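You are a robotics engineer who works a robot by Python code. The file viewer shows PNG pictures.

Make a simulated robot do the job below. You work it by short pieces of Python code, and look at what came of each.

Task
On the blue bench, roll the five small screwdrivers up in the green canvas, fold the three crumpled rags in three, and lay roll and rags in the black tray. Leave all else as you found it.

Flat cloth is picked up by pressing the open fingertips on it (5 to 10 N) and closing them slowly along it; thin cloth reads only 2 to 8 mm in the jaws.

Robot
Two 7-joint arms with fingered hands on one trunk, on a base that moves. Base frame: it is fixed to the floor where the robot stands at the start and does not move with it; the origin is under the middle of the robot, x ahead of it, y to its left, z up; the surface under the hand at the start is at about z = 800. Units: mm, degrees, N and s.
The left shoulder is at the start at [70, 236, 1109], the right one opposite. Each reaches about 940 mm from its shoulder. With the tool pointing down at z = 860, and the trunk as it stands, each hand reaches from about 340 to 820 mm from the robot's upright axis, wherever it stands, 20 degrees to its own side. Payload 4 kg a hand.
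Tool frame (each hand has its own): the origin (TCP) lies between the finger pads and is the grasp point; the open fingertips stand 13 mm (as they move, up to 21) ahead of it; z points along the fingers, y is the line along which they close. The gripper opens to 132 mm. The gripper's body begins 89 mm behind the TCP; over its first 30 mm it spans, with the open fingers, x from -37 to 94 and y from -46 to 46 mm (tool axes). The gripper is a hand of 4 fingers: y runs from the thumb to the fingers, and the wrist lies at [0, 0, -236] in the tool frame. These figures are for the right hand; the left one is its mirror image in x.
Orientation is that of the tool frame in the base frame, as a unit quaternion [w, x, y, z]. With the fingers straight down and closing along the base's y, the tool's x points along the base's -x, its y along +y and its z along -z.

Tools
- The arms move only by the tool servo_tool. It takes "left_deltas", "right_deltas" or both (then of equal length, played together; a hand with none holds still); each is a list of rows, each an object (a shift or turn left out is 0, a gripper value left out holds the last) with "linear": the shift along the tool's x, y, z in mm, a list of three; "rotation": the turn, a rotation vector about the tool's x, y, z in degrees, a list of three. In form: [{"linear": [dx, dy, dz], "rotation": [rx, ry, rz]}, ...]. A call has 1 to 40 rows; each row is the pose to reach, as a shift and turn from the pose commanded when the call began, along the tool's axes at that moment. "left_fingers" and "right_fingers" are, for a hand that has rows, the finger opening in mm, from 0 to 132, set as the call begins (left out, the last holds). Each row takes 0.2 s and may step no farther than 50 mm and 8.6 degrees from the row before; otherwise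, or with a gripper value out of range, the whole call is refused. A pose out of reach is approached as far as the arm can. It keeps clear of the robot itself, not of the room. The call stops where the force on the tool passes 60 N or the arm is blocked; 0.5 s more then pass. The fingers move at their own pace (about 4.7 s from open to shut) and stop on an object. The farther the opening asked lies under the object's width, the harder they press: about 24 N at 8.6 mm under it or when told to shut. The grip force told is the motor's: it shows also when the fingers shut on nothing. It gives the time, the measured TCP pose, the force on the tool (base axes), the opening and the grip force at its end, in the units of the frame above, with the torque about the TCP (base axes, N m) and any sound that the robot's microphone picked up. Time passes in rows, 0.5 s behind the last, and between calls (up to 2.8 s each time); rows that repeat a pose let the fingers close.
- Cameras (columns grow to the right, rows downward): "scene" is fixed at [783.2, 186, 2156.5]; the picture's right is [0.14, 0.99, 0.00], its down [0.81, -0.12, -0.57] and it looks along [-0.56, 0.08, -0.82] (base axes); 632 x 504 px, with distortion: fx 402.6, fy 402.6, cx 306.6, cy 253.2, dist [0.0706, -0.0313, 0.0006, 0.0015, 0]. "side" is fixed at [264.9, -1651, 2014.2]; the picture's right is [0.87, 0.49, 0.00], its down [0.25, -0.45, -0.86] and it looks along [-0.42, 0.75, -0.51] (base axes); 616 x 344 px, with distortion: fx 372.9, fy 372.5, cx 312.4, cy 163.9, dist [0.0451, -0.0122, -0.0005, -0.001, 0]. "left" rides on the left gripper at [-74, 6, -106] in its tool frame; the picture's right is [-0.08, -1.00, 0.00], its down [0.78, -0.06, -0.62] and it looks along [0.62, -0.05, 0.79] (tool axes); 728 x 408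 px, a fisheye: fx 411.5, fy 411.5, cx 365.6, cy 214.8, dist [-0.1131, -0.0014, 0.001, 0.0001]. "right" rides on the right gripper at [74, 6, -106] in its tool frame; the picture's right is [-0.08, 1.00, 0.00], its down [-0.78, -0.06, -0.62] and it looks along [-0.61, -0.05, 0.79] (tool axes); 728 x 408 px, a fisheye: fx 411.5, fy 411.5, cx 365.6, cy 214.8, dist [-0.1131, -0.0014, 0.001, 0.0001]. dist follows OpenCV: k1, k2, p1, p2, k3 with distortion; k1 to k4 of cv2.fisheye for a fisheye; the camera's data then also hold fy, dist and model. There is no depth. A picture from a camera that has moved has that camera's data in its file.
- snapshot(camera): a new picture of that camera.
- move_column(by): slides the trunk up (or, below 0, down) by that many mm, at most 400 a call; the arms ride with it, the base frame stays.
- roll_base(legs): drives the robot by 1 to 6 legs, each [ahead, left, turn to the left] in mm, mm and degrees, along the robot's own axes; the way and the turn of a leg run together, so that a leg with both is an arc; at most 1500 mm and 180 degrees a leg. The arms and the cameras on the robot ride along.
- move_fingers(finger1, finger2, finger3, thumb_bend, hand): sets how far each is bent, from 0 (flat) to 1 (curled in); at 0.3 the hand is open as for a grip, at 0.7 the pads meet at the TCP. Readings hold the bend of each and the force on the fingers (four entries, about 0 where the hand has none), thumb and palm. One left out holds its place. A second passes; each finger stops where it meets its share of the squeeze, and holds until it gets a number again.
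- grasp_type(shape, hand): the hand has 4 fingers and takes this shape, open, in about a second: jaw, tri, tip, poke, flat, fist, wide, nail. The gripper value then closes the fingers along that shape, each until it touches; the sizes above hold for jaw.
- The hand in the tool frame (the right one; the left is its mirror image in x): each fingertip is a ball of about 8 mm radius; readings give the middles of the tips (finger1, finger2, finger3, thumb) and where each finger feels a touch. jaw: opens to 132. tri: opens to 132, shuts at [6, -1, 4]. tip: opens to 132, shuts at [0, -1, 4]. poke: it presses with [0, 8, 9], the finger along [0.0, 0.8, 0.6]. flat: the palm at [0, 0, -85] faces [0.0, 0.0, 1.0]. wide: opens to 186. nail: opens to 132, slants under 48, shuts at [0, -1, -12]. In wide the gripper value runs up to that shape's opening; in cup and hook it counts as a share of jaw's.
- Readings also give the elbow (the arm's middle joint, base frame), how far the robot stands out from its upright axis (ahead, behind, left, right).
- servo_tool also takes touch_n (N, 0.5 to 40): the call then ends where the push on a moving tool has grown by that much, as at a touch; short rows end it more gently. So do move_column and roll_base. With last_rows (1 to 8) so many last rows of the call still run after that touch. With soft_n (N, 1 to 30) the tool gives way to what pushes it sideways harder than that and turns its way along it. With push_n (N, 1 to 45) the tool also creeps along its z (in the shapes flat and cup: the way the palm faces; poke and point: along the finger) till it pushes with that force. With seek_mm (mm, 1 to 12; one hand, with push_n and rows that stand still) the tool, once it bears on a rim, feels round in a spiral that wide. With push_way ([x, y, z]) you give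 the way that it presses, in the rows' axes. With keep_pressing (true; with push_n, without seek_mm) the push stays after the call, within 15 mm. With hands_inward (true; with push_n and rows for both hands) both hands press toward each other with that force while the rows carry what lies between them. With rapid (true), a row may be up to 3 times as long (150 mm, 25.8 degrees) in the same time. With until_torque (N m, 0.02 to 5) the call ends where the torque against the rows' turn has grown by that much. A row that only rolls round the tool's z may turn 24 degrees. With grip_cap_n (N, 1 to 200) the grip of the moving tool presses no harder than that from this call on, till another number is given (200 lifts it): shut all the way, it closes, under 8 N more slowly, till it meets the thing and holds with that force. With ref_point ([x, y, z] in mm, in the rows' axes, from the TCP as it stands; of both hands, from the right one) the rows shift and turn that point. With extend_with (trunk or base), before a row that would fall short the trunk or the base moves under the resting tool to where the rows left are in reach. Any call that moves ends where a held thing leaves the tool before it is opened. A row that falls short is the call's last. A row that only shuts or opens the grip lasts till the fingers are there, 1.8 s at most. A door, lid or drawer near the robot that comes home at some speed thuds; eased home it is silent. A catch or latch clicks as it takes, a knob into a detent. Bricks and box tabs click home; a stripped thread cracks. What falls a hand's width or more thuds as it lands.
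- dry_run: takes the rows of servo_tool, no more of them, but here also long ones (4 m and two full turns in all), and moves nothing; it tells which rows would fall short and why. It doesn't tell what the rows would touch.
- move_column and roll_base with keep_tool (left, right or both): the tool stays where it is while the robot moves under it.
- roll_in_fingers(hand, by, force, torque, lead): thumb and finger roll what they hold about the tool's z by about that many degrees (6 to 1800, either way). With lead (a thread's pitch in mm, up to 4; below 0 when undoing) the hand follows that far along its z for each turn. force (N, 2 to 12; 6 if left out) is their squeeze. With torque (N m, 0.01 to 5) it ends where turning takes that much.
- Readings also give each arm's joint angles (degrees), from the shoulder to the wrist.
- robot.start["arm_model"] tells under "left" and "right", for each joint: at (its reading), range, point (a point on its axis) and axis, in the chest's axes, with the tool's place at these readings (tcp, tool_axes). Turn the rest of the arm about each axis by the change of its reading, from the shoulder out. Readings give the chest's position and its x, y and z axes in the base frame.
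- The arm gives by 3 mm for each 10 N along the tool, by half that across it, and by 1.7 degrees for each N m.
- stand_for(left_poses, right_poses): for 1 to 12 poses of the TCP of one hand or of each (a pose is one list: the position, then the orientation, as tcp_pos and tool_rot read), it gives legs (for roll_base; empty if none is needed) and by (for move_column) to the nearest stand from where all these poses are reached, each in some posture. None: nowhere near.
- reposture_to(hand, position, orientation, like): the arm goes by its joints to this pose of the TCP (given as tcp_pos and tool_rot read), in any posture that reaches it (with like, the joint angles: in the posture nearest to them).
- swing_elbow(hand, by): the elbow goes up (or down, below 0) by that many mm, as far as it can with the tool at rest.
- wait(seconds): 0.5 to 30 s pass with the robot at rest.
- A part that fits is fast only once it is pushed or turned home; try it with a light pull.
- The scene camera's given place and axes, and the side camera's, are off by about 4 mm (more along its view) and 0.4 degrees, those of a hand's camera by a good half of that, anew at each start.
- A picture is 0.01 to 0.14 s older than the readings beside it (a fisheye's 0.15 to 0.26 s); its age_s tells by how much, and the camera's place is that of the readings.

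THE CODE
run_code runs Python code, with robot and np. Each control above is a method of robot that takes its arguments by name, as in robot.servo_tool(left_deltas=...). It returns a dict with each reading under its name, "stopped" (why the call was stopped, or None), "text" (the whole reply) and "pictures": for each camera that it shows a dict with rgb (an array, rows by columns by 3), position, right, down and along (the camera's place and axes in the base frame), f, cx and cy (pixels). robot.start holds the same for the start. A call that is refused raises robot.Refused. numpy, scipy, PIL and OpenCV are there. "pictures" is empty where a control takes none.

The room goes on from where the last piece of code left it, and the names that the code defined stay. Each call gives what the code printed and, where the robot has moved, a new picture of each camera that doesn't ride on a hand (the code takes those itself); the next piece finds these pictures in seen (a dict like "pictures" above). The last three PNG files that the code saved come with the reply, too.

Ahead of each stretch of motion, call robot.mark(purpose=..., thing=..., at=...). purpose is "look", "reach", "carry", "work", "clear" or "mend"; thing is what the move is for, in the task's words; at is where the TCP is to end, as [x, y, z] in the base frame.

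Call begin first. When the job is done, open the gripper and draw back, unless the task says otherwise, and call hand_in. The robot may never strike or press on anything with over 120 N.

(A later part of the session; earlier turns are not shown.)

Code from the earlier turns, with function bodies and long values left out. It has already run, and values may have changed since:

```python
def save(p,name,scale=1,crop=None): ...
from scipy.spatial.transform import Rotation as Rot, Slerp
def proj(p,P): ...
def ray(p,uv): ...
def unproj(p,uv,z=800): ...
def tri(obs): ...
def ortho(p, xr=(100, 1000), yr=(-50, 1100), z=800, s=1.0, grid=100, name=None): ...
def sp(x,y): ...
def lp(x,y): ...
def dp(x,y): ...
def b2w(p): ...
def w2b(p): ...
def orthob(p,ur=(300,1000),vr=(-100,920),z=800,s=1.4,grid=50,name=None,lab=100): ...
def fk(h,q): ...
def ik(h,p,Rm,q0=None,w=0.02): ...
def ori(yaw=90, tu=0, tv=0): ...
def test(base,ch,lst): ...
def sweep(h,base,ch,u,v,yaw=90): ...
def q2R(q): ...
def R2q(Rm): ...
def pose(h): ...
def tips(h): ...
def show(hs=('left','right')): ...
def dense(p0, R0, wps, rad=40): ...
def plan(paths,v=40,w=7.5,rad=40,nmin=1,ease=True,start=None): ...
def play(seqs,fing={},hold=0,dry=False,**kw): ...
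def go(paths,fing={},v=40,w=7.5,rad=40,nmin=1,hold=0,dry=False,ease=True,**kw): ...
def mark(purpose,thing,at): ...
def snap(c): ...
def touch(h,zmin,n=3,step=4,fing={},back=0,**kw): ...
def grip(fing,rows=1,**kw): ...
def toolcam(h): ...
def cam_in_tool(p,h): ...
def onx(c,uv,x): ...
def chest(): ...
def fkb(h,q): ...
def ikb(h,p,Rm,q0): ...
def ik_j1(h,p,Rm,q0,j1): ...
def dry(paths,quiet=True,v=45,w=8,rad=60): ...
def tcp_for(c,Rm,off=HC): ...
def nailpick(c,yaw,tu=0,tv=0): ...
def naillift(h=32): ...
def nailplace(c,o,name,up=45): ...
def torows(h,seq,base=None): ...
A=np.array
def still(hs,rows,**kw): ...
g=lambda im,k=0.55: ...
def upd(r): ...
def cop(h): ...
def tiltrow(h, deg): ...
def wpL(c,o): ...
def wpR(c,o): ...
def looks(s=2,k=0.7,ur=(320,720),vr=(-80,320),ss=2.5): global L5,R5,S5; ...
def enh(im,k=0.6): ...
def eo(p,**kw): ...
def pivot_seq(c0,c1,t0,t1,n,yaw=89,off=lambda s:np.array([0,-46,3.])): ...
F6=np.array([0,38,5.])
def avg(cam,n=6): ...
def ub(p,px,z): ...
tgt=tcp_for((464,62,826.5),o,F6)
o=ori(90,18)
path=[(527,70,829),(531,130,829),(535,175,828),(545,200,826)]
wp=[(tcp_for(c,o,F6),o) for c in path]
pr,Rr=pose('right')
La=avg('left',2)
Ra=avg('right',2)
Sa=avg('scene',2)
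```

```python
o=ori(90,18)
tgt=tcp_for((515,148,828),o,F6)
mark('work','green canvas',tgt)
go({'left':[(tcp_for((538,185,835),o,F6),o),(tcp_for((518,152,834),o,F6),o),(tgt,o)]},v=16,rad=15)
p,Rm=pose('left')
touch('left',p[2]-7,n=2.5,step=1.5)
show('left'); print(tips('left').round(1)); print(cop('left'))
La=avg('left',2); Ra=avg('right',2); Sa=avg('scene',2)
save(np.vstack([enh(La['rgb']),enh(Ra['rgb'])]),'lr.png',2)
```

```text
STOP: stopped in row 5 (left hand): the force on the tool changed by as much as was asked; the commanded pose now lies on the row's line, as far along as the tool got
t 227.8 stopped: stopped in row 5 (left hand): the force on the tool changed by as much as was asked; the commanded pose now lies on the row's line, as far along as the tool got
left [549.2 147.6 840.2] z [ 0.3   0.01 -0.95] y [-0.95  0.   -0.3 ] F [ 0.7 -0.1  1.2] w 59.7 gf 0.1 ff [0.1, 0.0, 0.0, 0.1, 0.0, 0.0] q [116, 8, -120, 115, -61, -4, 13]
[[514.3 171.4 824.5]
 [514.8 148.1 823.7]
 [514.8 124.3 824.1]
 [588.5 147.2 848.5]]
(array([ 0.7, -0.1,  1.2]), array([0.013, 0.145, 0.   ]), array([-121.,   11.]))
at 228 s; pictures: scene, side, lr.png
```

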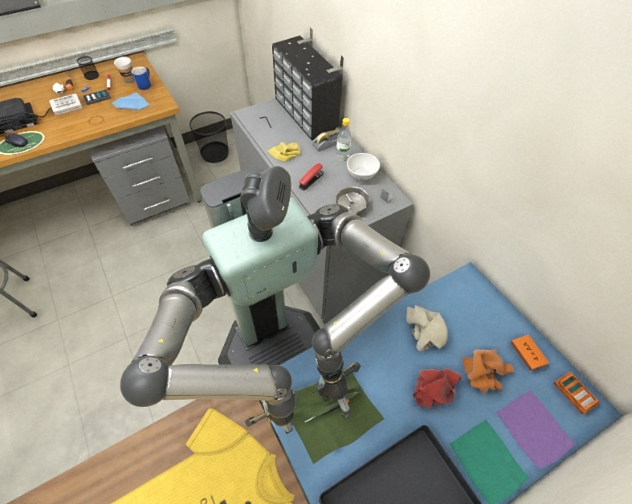

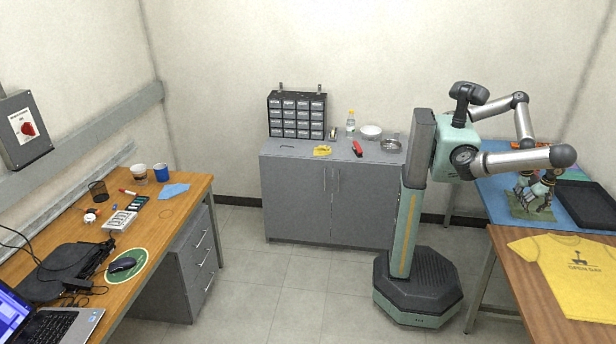

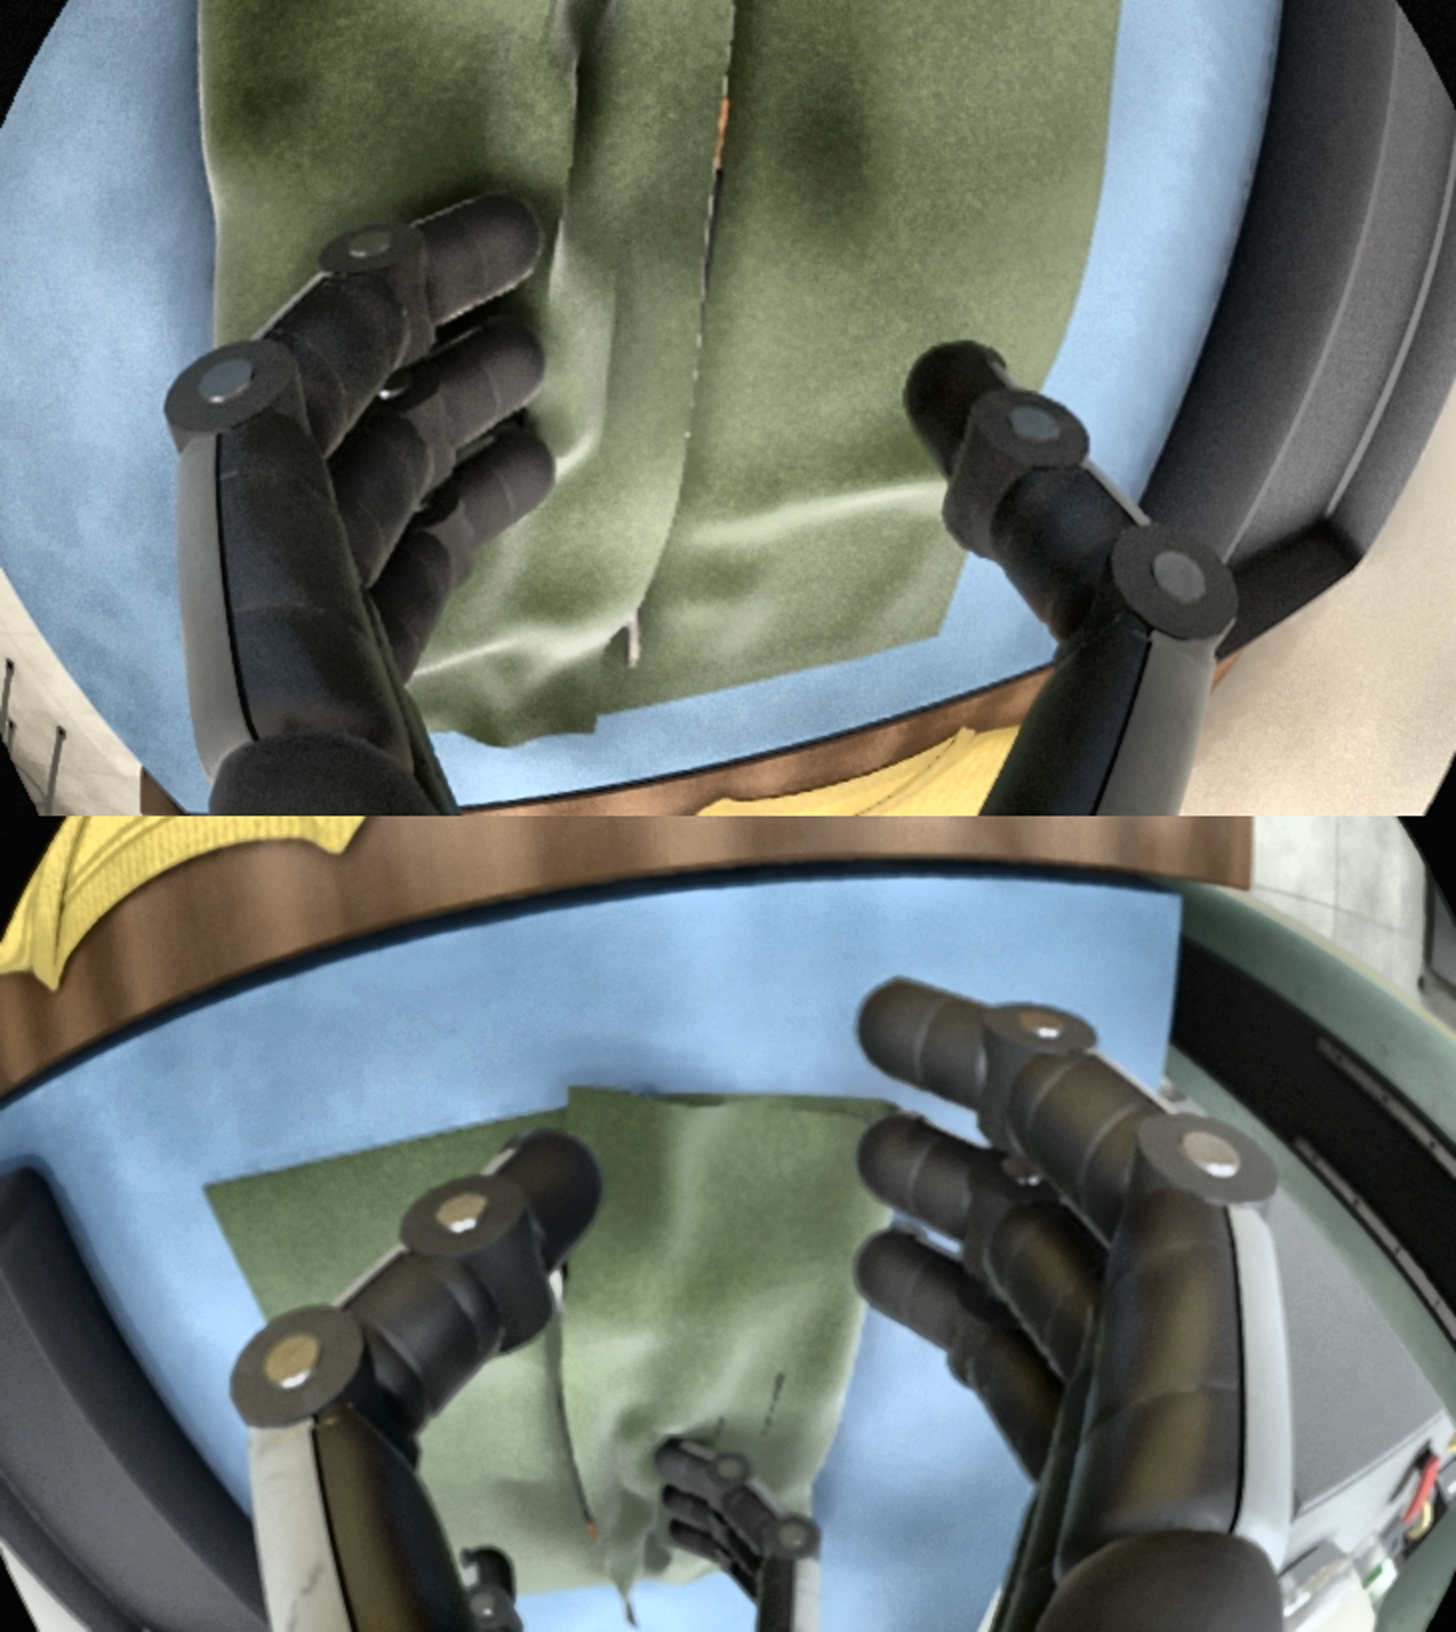

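```python
p,Rm=pose('left')
tgt=p+[-66,0,-0.9]
mark('work','green canvas',tgt)
go({'left':[(p+[-3,0,-0.9],Rm),(tgt,Rm)]},v=7,rad=2)
show('left'); print(tips('left').round(1)); print(cop('left'))
La=avg('left',2); Ra=avg('right',2); Sa=avg('scene',2)
save(np.vstack([enh(La['rgb']),enh(Ra['rgb'])]),'lr.png',2)
save(eo(Sa,ur=(380,680),vr=(-30,280),z=810,s=3,grid=20),'a.png')
```

```text
t 230.5 stopped: None
left [483.1 147.9 840.1] z [ 0.31  0.01 -0.95] y [-0.95  0.   -0.31] F [ 1.7 -0.2  3.6] w 59.3 gf 0.1 ff [0.1, 0.0, 0.0, 0.0, 0.1, 0.1] q [116, 6, -116, 126, -65, -8, 26]
[[449.4 170.7 824.7]
 [448.7 148.4 823.5]
 [449.3 124.8 824.6]
 [522.3 147.5 848.5]]
(array([ 1.7, -0.2,  3.6]), array([-0.004,  0.238,  0.02 ]), array([-66.,  -1.]))
at 231 s; pictures: scene, side, lr.png, a.png
```

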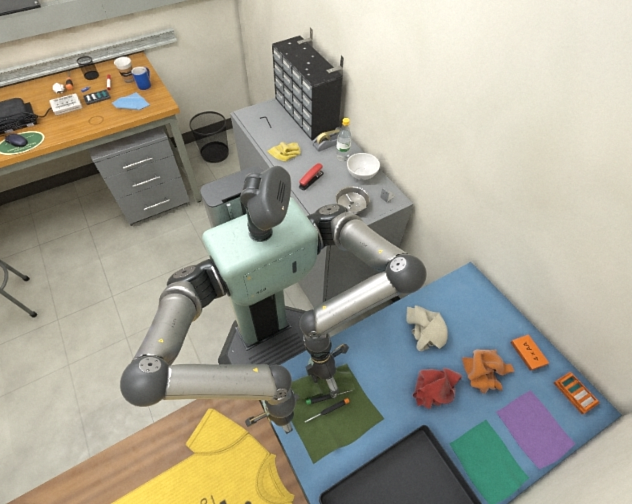

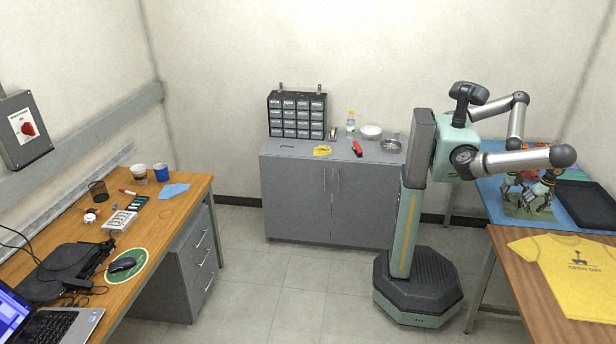

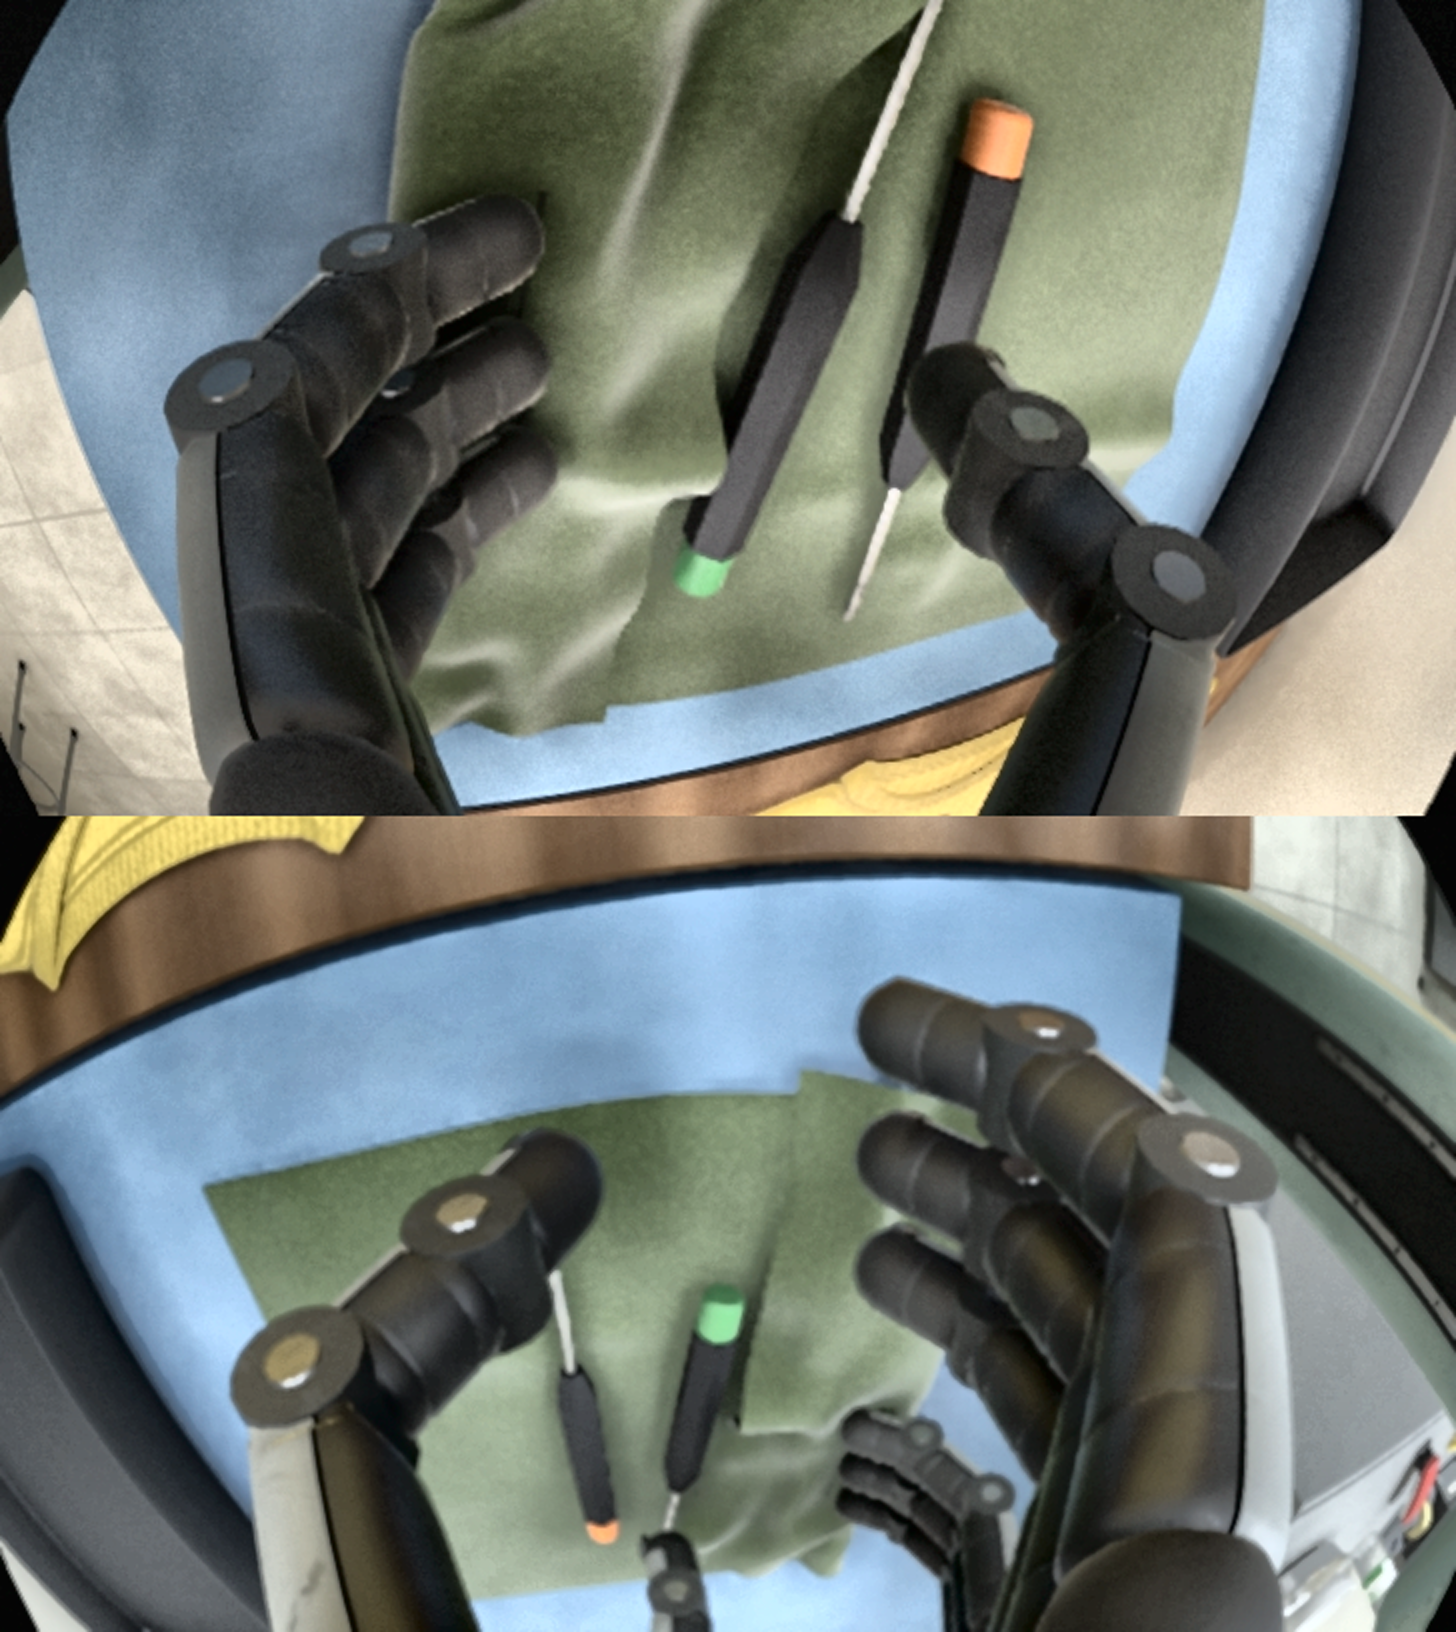

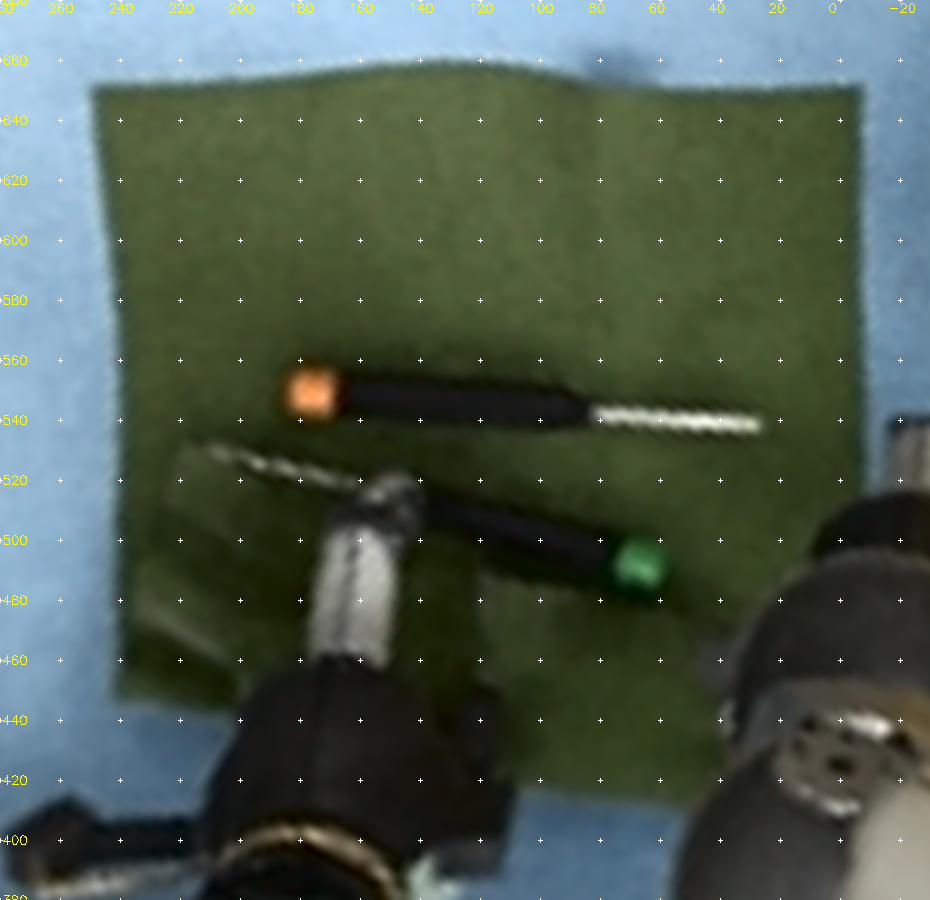

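```python
f=tips('left')[1]
o2=ori(90+17,0,0); 
Rz=lambda a: Rot.from_rotvec([0,0,np.radians(a)]).as_matrix()
p,Rm=pose('left'); off=Rm.T@(f-p)
seq=[]; n=8
for i in range(n):
    t=(i+1)/n; o=Rz(18*t)@Rm
    seq.append((tcp_for(f+A([-20*t,0,-0.6]),o,off),o))
mark('work','green canvas',seq[-1][0])
play({'left':seq})
show('left'); print(tips('left').round(1)); print(cop('left'))
La=avg('left',2); Ra=avg('right',2); Sa=avg('scene',2)
save(np.vstack([enh(La['rgb']),enh(Ra['rgb'])]),'lr.png',2)
save(np.hstack([eo(Sa,ur=(360,680),vr=(-30,280),z=810,s=2.6,grid=20),eo(Ra,ur=(360,680),vr=(-30,280),z=808,s=2.6,grid=20)]),'a.png')
```

```text
t 232.8 stopped: None
left [461.4 157.9 839.5] z [ 0.28  0.09 -0.95] y [-0.91 -0.29 -0.3 ] F [ 0.6 -0.   5.1] w 59.7 gf 0.0 ff [0.1, 0.0, 0.9, 0.0, 0.0, 0.1] q [116, 3, -115, 127, -69, -4, 48]
[[422.3 169.3 824.3]
 [428.6 147.8 823.3]
 [433.5 124.9 824.1]
 [498.9 169.6 847.5]]
(array([ 0.6, -0. ,  5.1]), array([-0.131,  0.244,  0.   ]), array([-48., -26.]))
at 233 s; pictures: scene, side, lr.png, a.png
```

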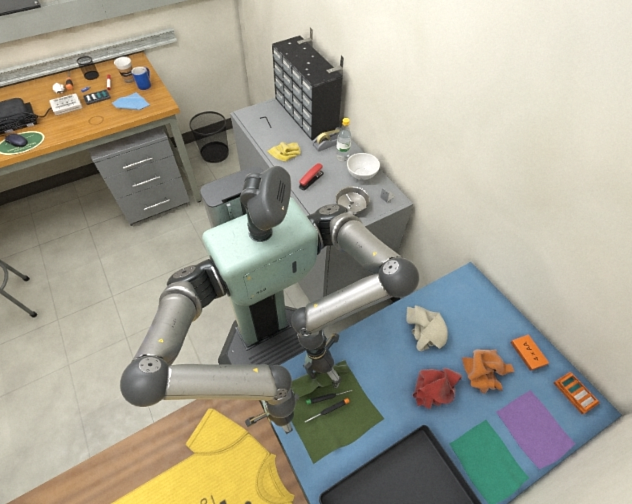

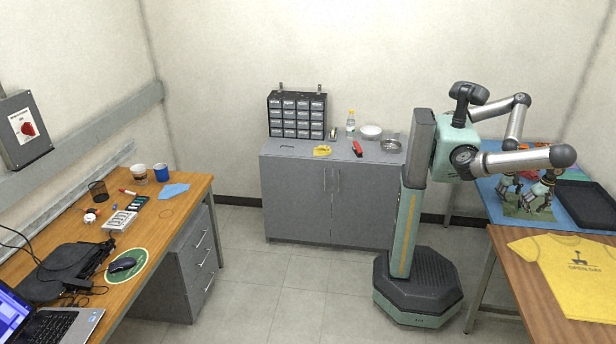

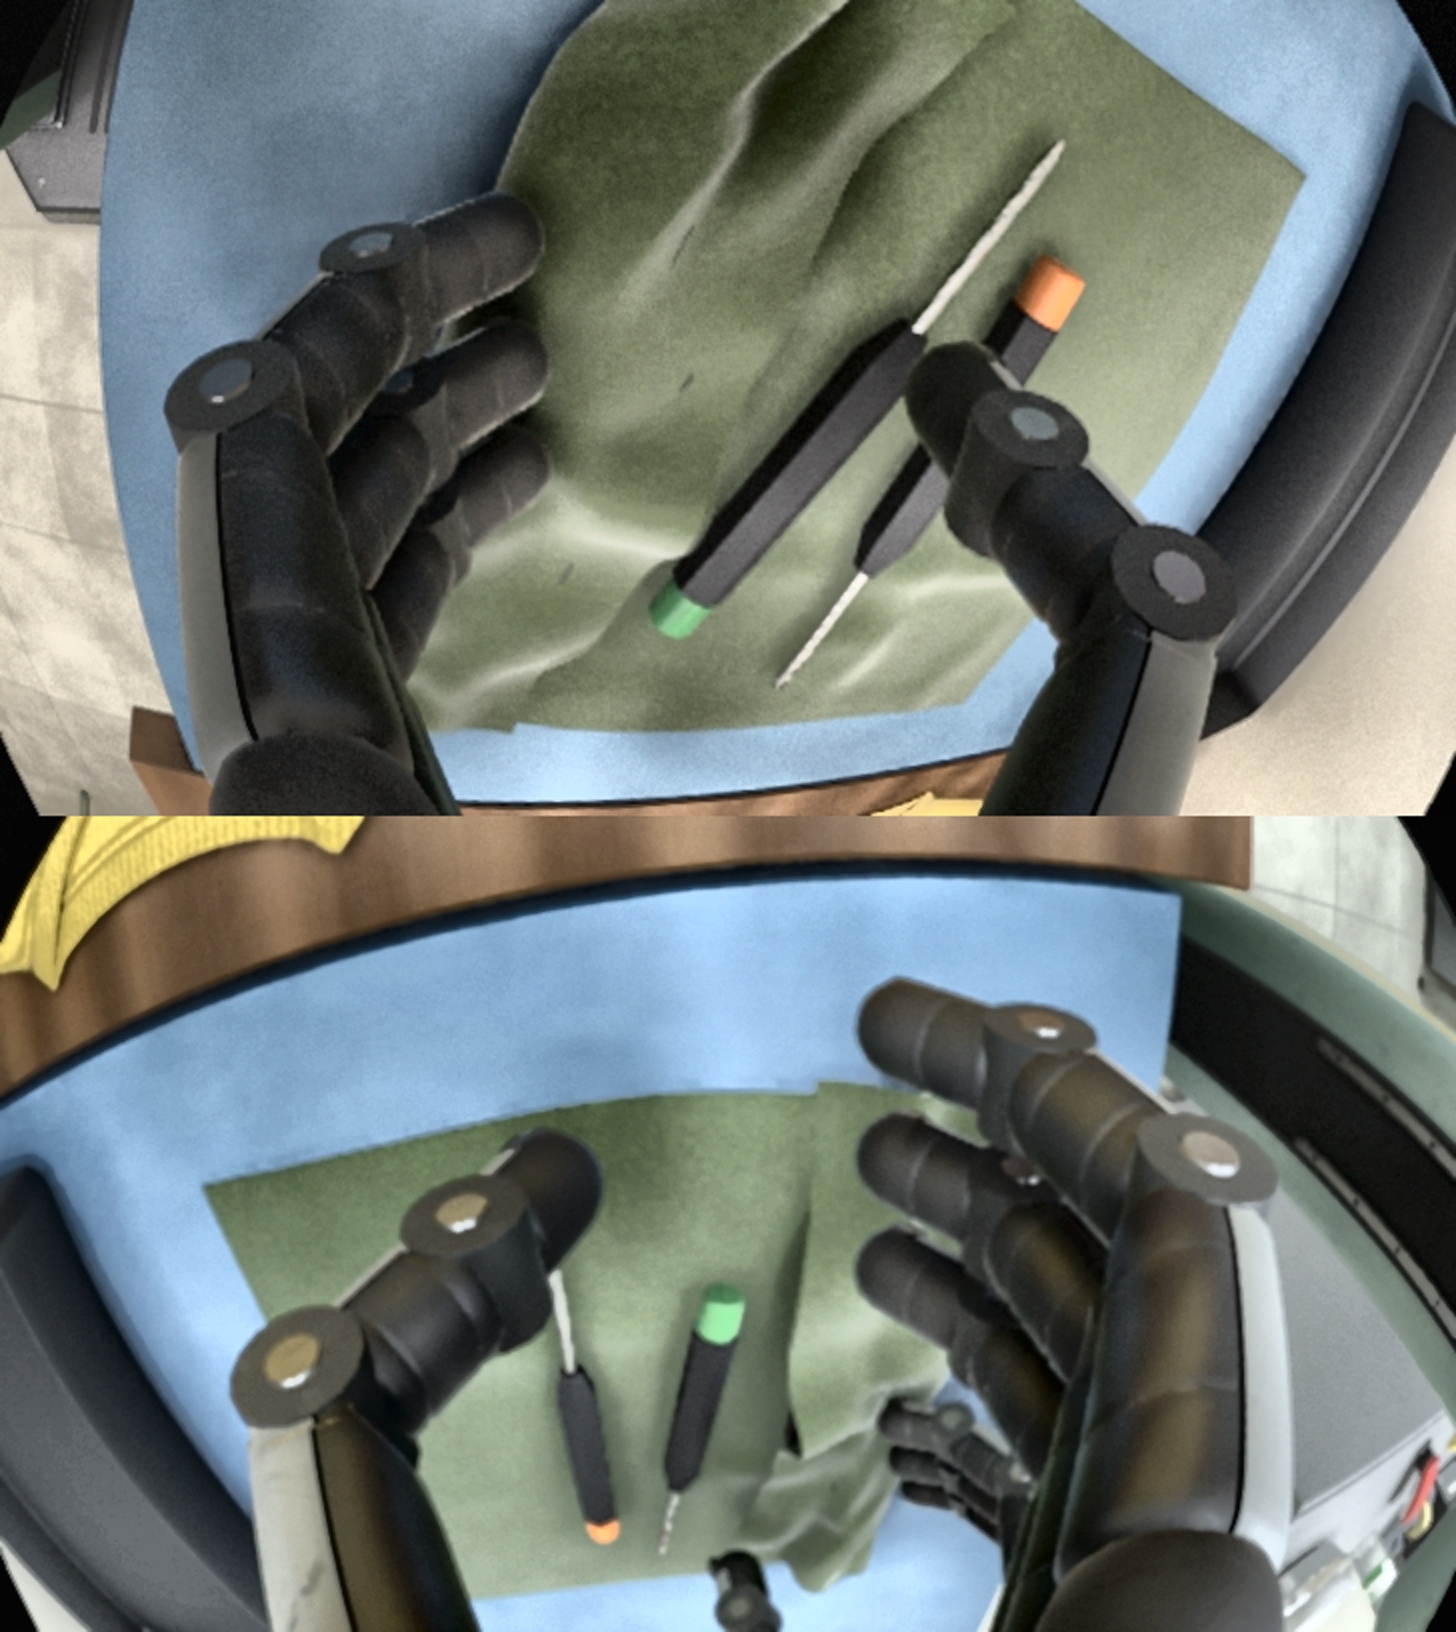

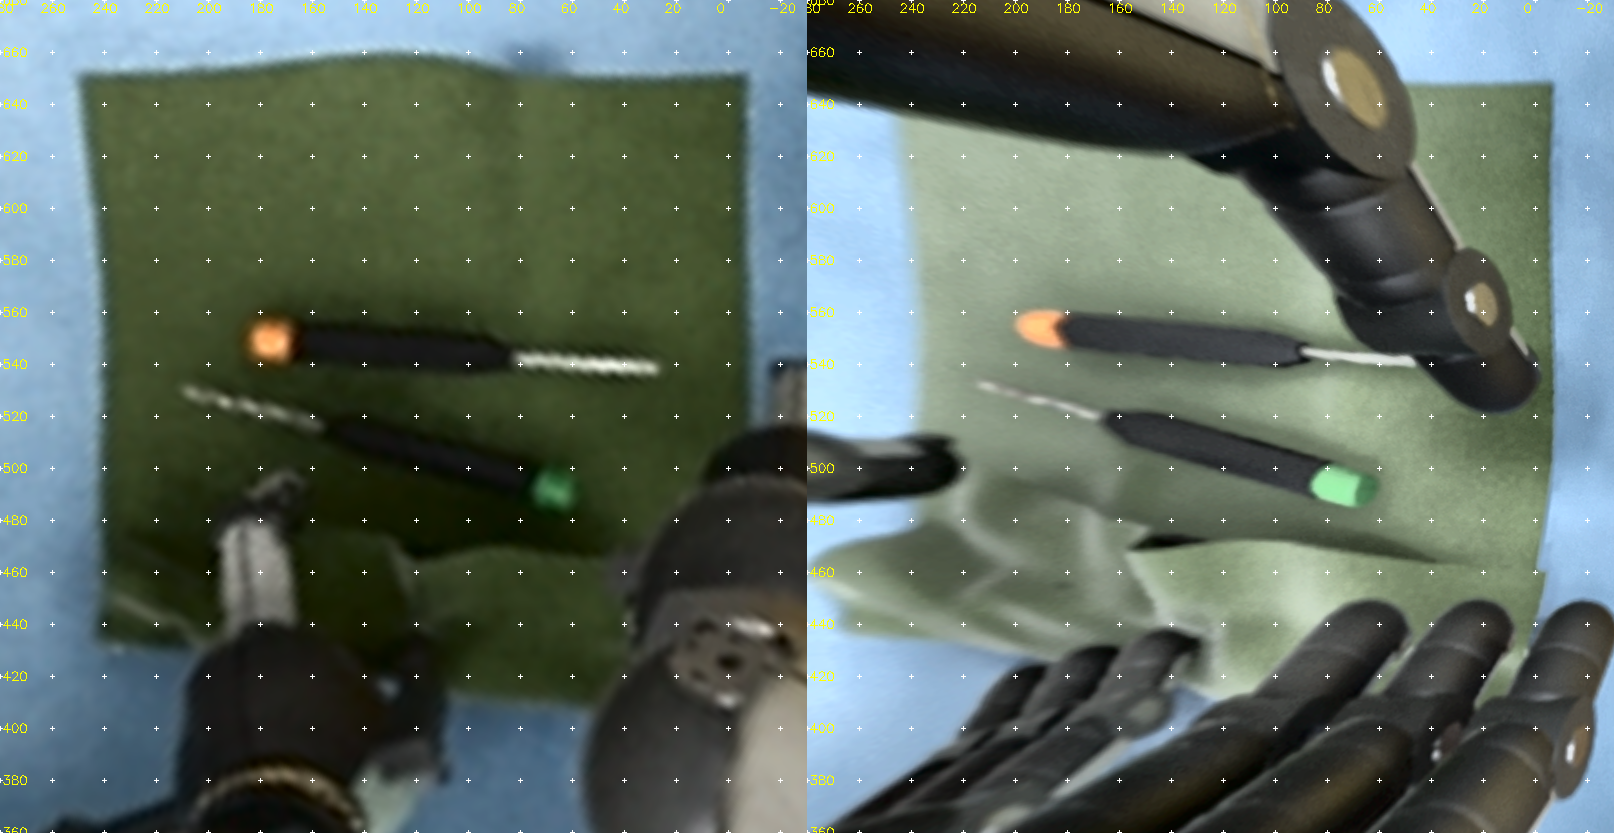

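```python
p,Rm=pose('left')
o=ori(91,0)
tgt=A([441.,130,816.5])
mark('work','green canvas',tgt)
go({'left':[(p+[0,0,14],Rm),(A([443,132,846.]),o),(A([441,130,832.]),o)]},fing={'left':77},v=14,rad=10)
show('left'); print(tips('left').round(1))
La=avg('left',2); Ra=avg('right',2)
save(np.vstack([enh(La['rgb']),enh(Ra['rgb'])]),'lr.png',2)
save(np.hstack([eo(La,ur=(360,600),vr=(-30,280),z=812,s=2.6,grid=20),eo(Ra,ur=(360,600),vr=(-30,280),z=808,s=2.6,grid=20)]),'a.png')
```

```text
t 234.8 stopped: None
left [441.5 130.4 829.9] z [ 0.01  0.01 -1.  ] y [-1.   -0.02 -0.01] F [ 0.7 -0.4 -0.1] w 77.5 gf 0.0 ff [0.1, 0.0, 0.1, 0.0, 0.0, 0.1] q [113, 7, -114, 119, -62, 10, 21]
[[395.8 153.  824.5]
 [395.1 129.2 824.1]
 [395.3 106.7 824.3]
 [489.  131.2 826.1]]
at 235 s; pictures: scene, side, lr.png, a.png
```

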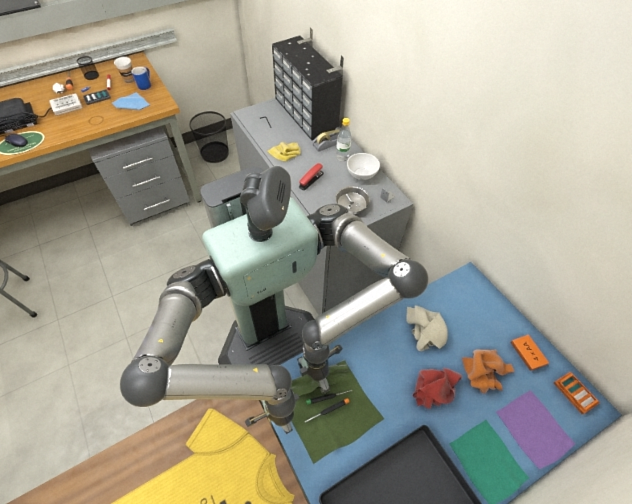

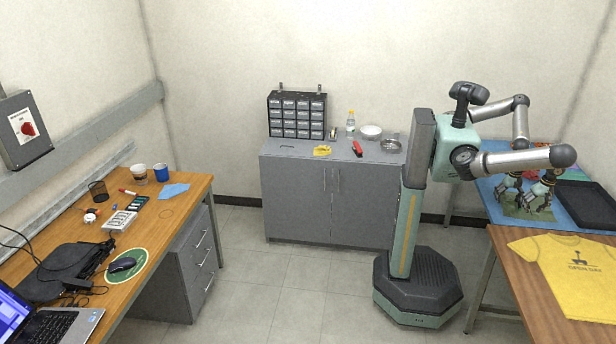

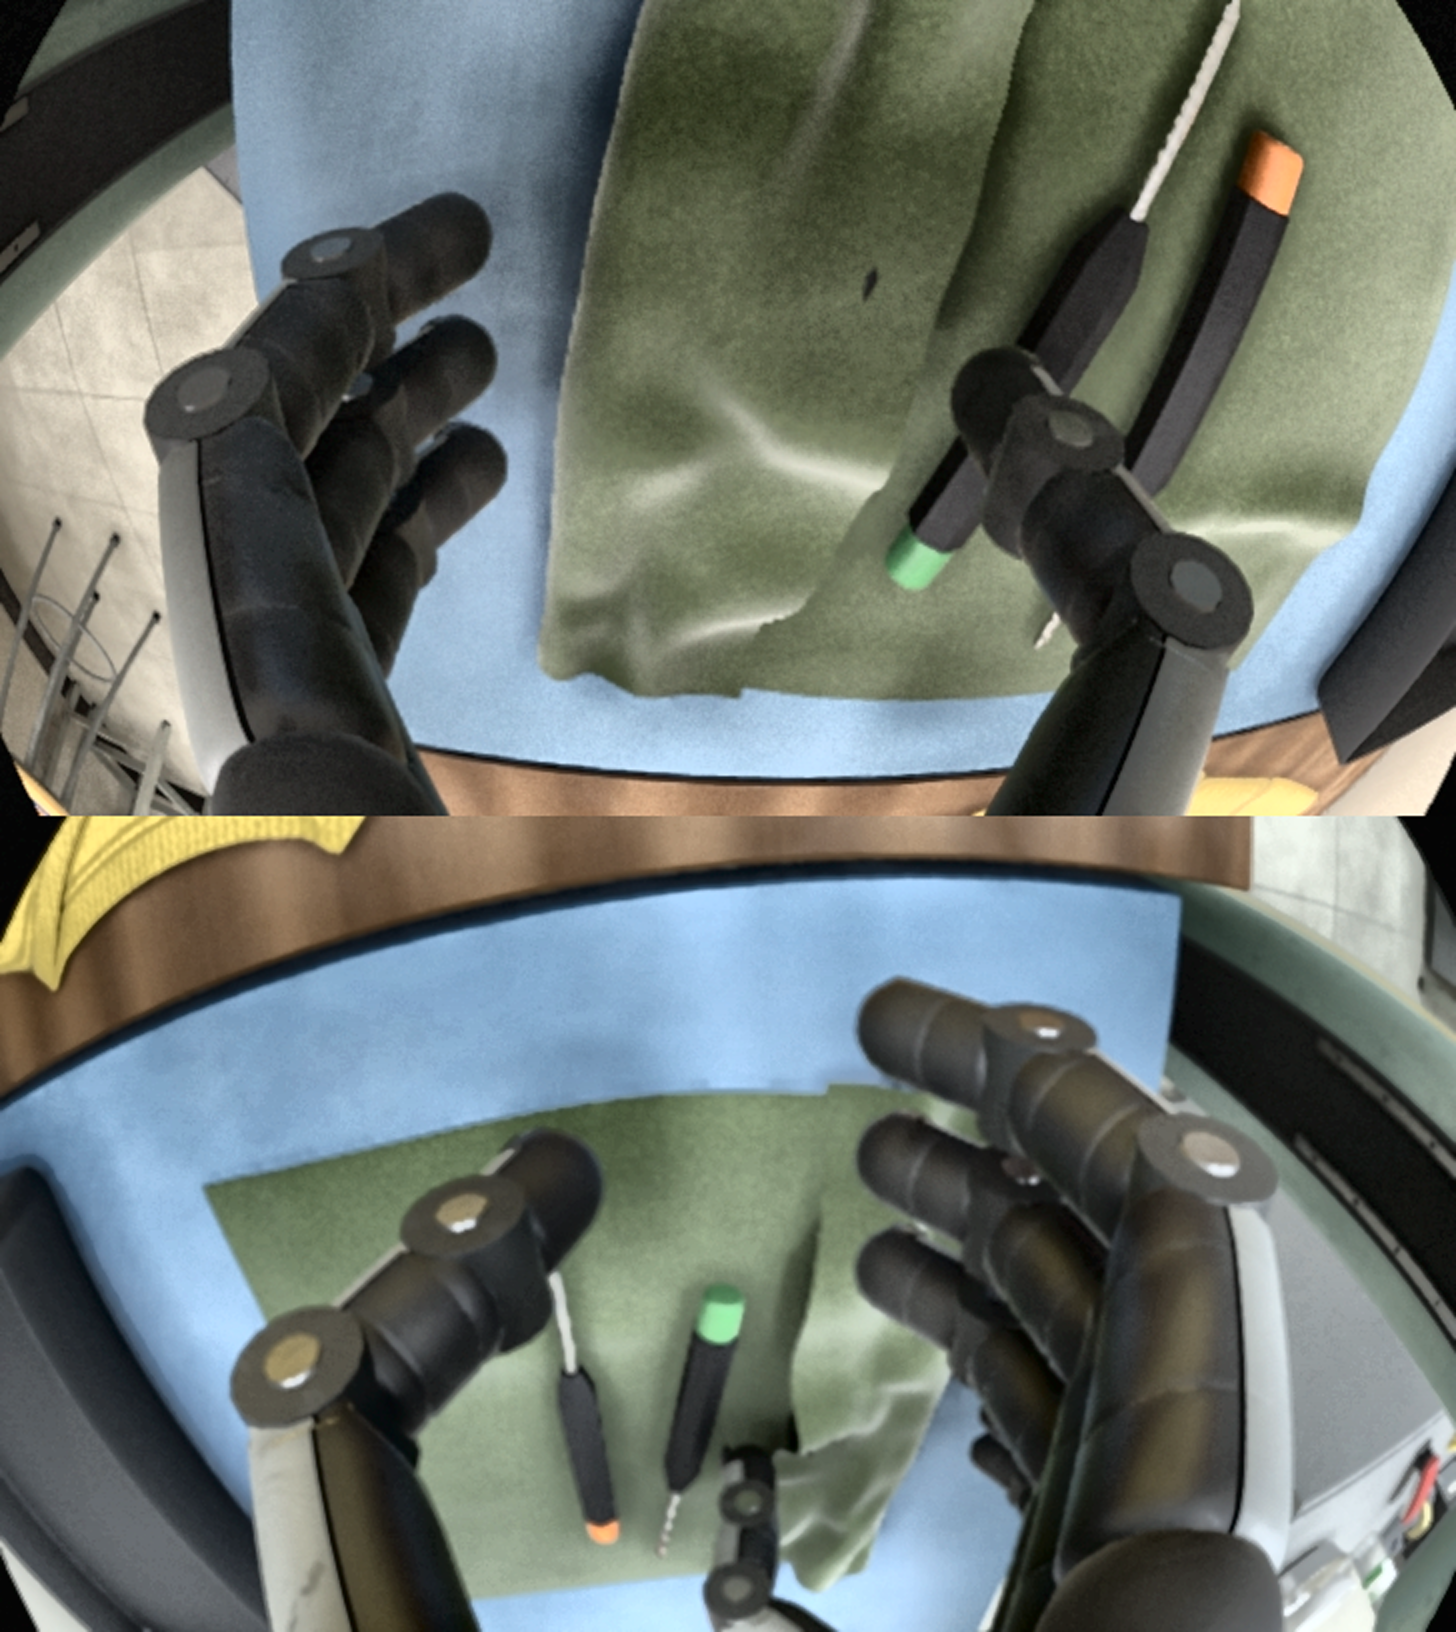

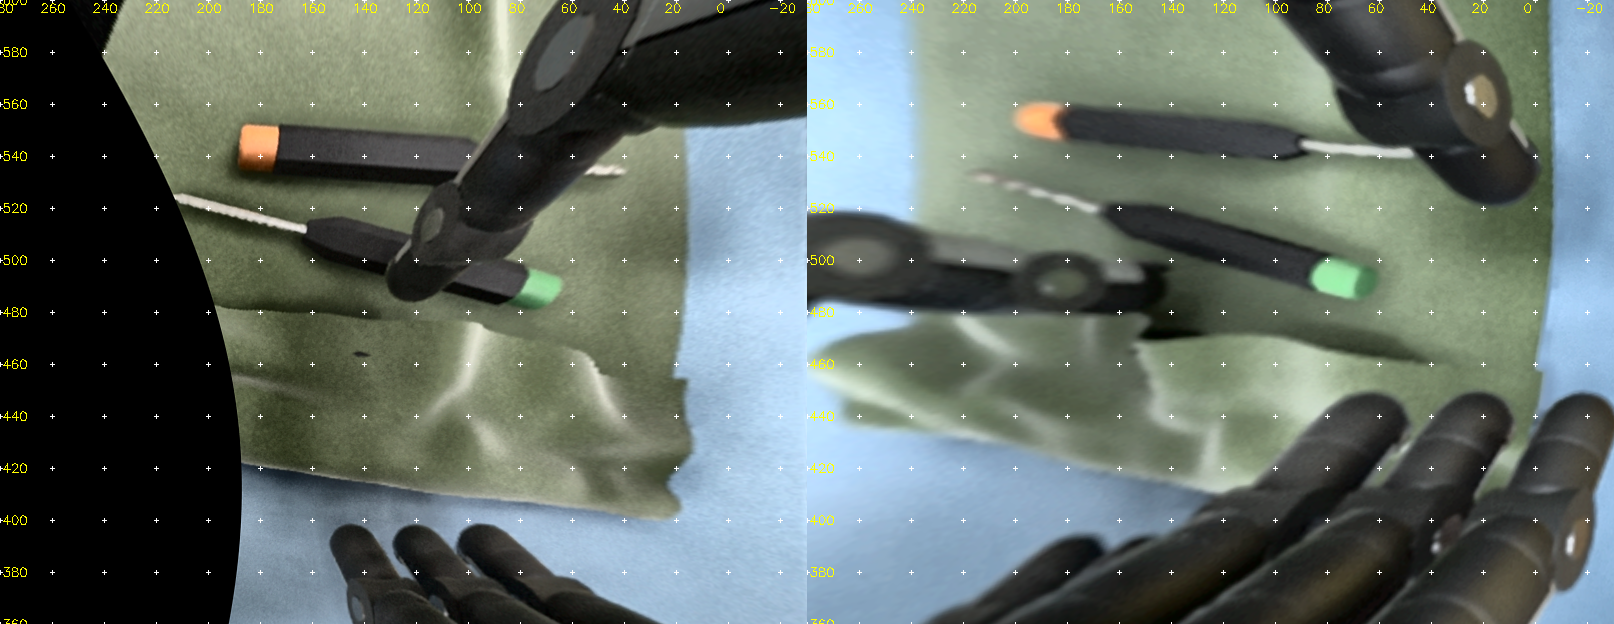

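```python
o=ori(91,0)
us=[440.3,439,436,432.7,429.5,426.5,425,424.5]; zs=[824,818,816.3,816.3,816.3,816.3,816.3,816.3]; vs=[137,142,143,143,143,143,143,143]
seq=[(A([u,v,z]),o) for u,v,z in zip(us,vs,zs)]
mark('work','green canvas',seq[-1][0])
play({'left':seq},fing={'left':44},grip_cap_n=9,hold=1)
show('left'); print(tips('left').round(1))
La=avg('left',2); Ra=avg('right',2); Sa=avg('scene',2)
save(np.vstack([enh(La['rgb']),enh(Ra['rgb'])]),'lr.png',2)
save(np.hstack([eo(La,ur=(360,600),vr=(-30,280),z=812,s=2.6,grid=20),eo(Ra,ur=(360,600),vr=(-30,280),z=808,s=2.6,grid=20)]),'a.png')
```

```text
t 237.1 stopped: None
left [424.7 143.5 817. ] z [ 0. -0. -1.] y [-1.   -0.01 -0.  ] F [1.2 0.2 0.8] w 40.3 gf 0.8 ff [0.1, 0.0, 0.1, 0.0, 1.7, 0.1] q [111, 9, -115, 123, -61, 6, 22]
[[396.5 165.9 810.8]
 [397.5 143.4 812. ]
 [397.5 119.8 811.9]
 [455.9 143.9 813.8]]
at 238 s; pictures: scene, side, lr.png, a.png
```

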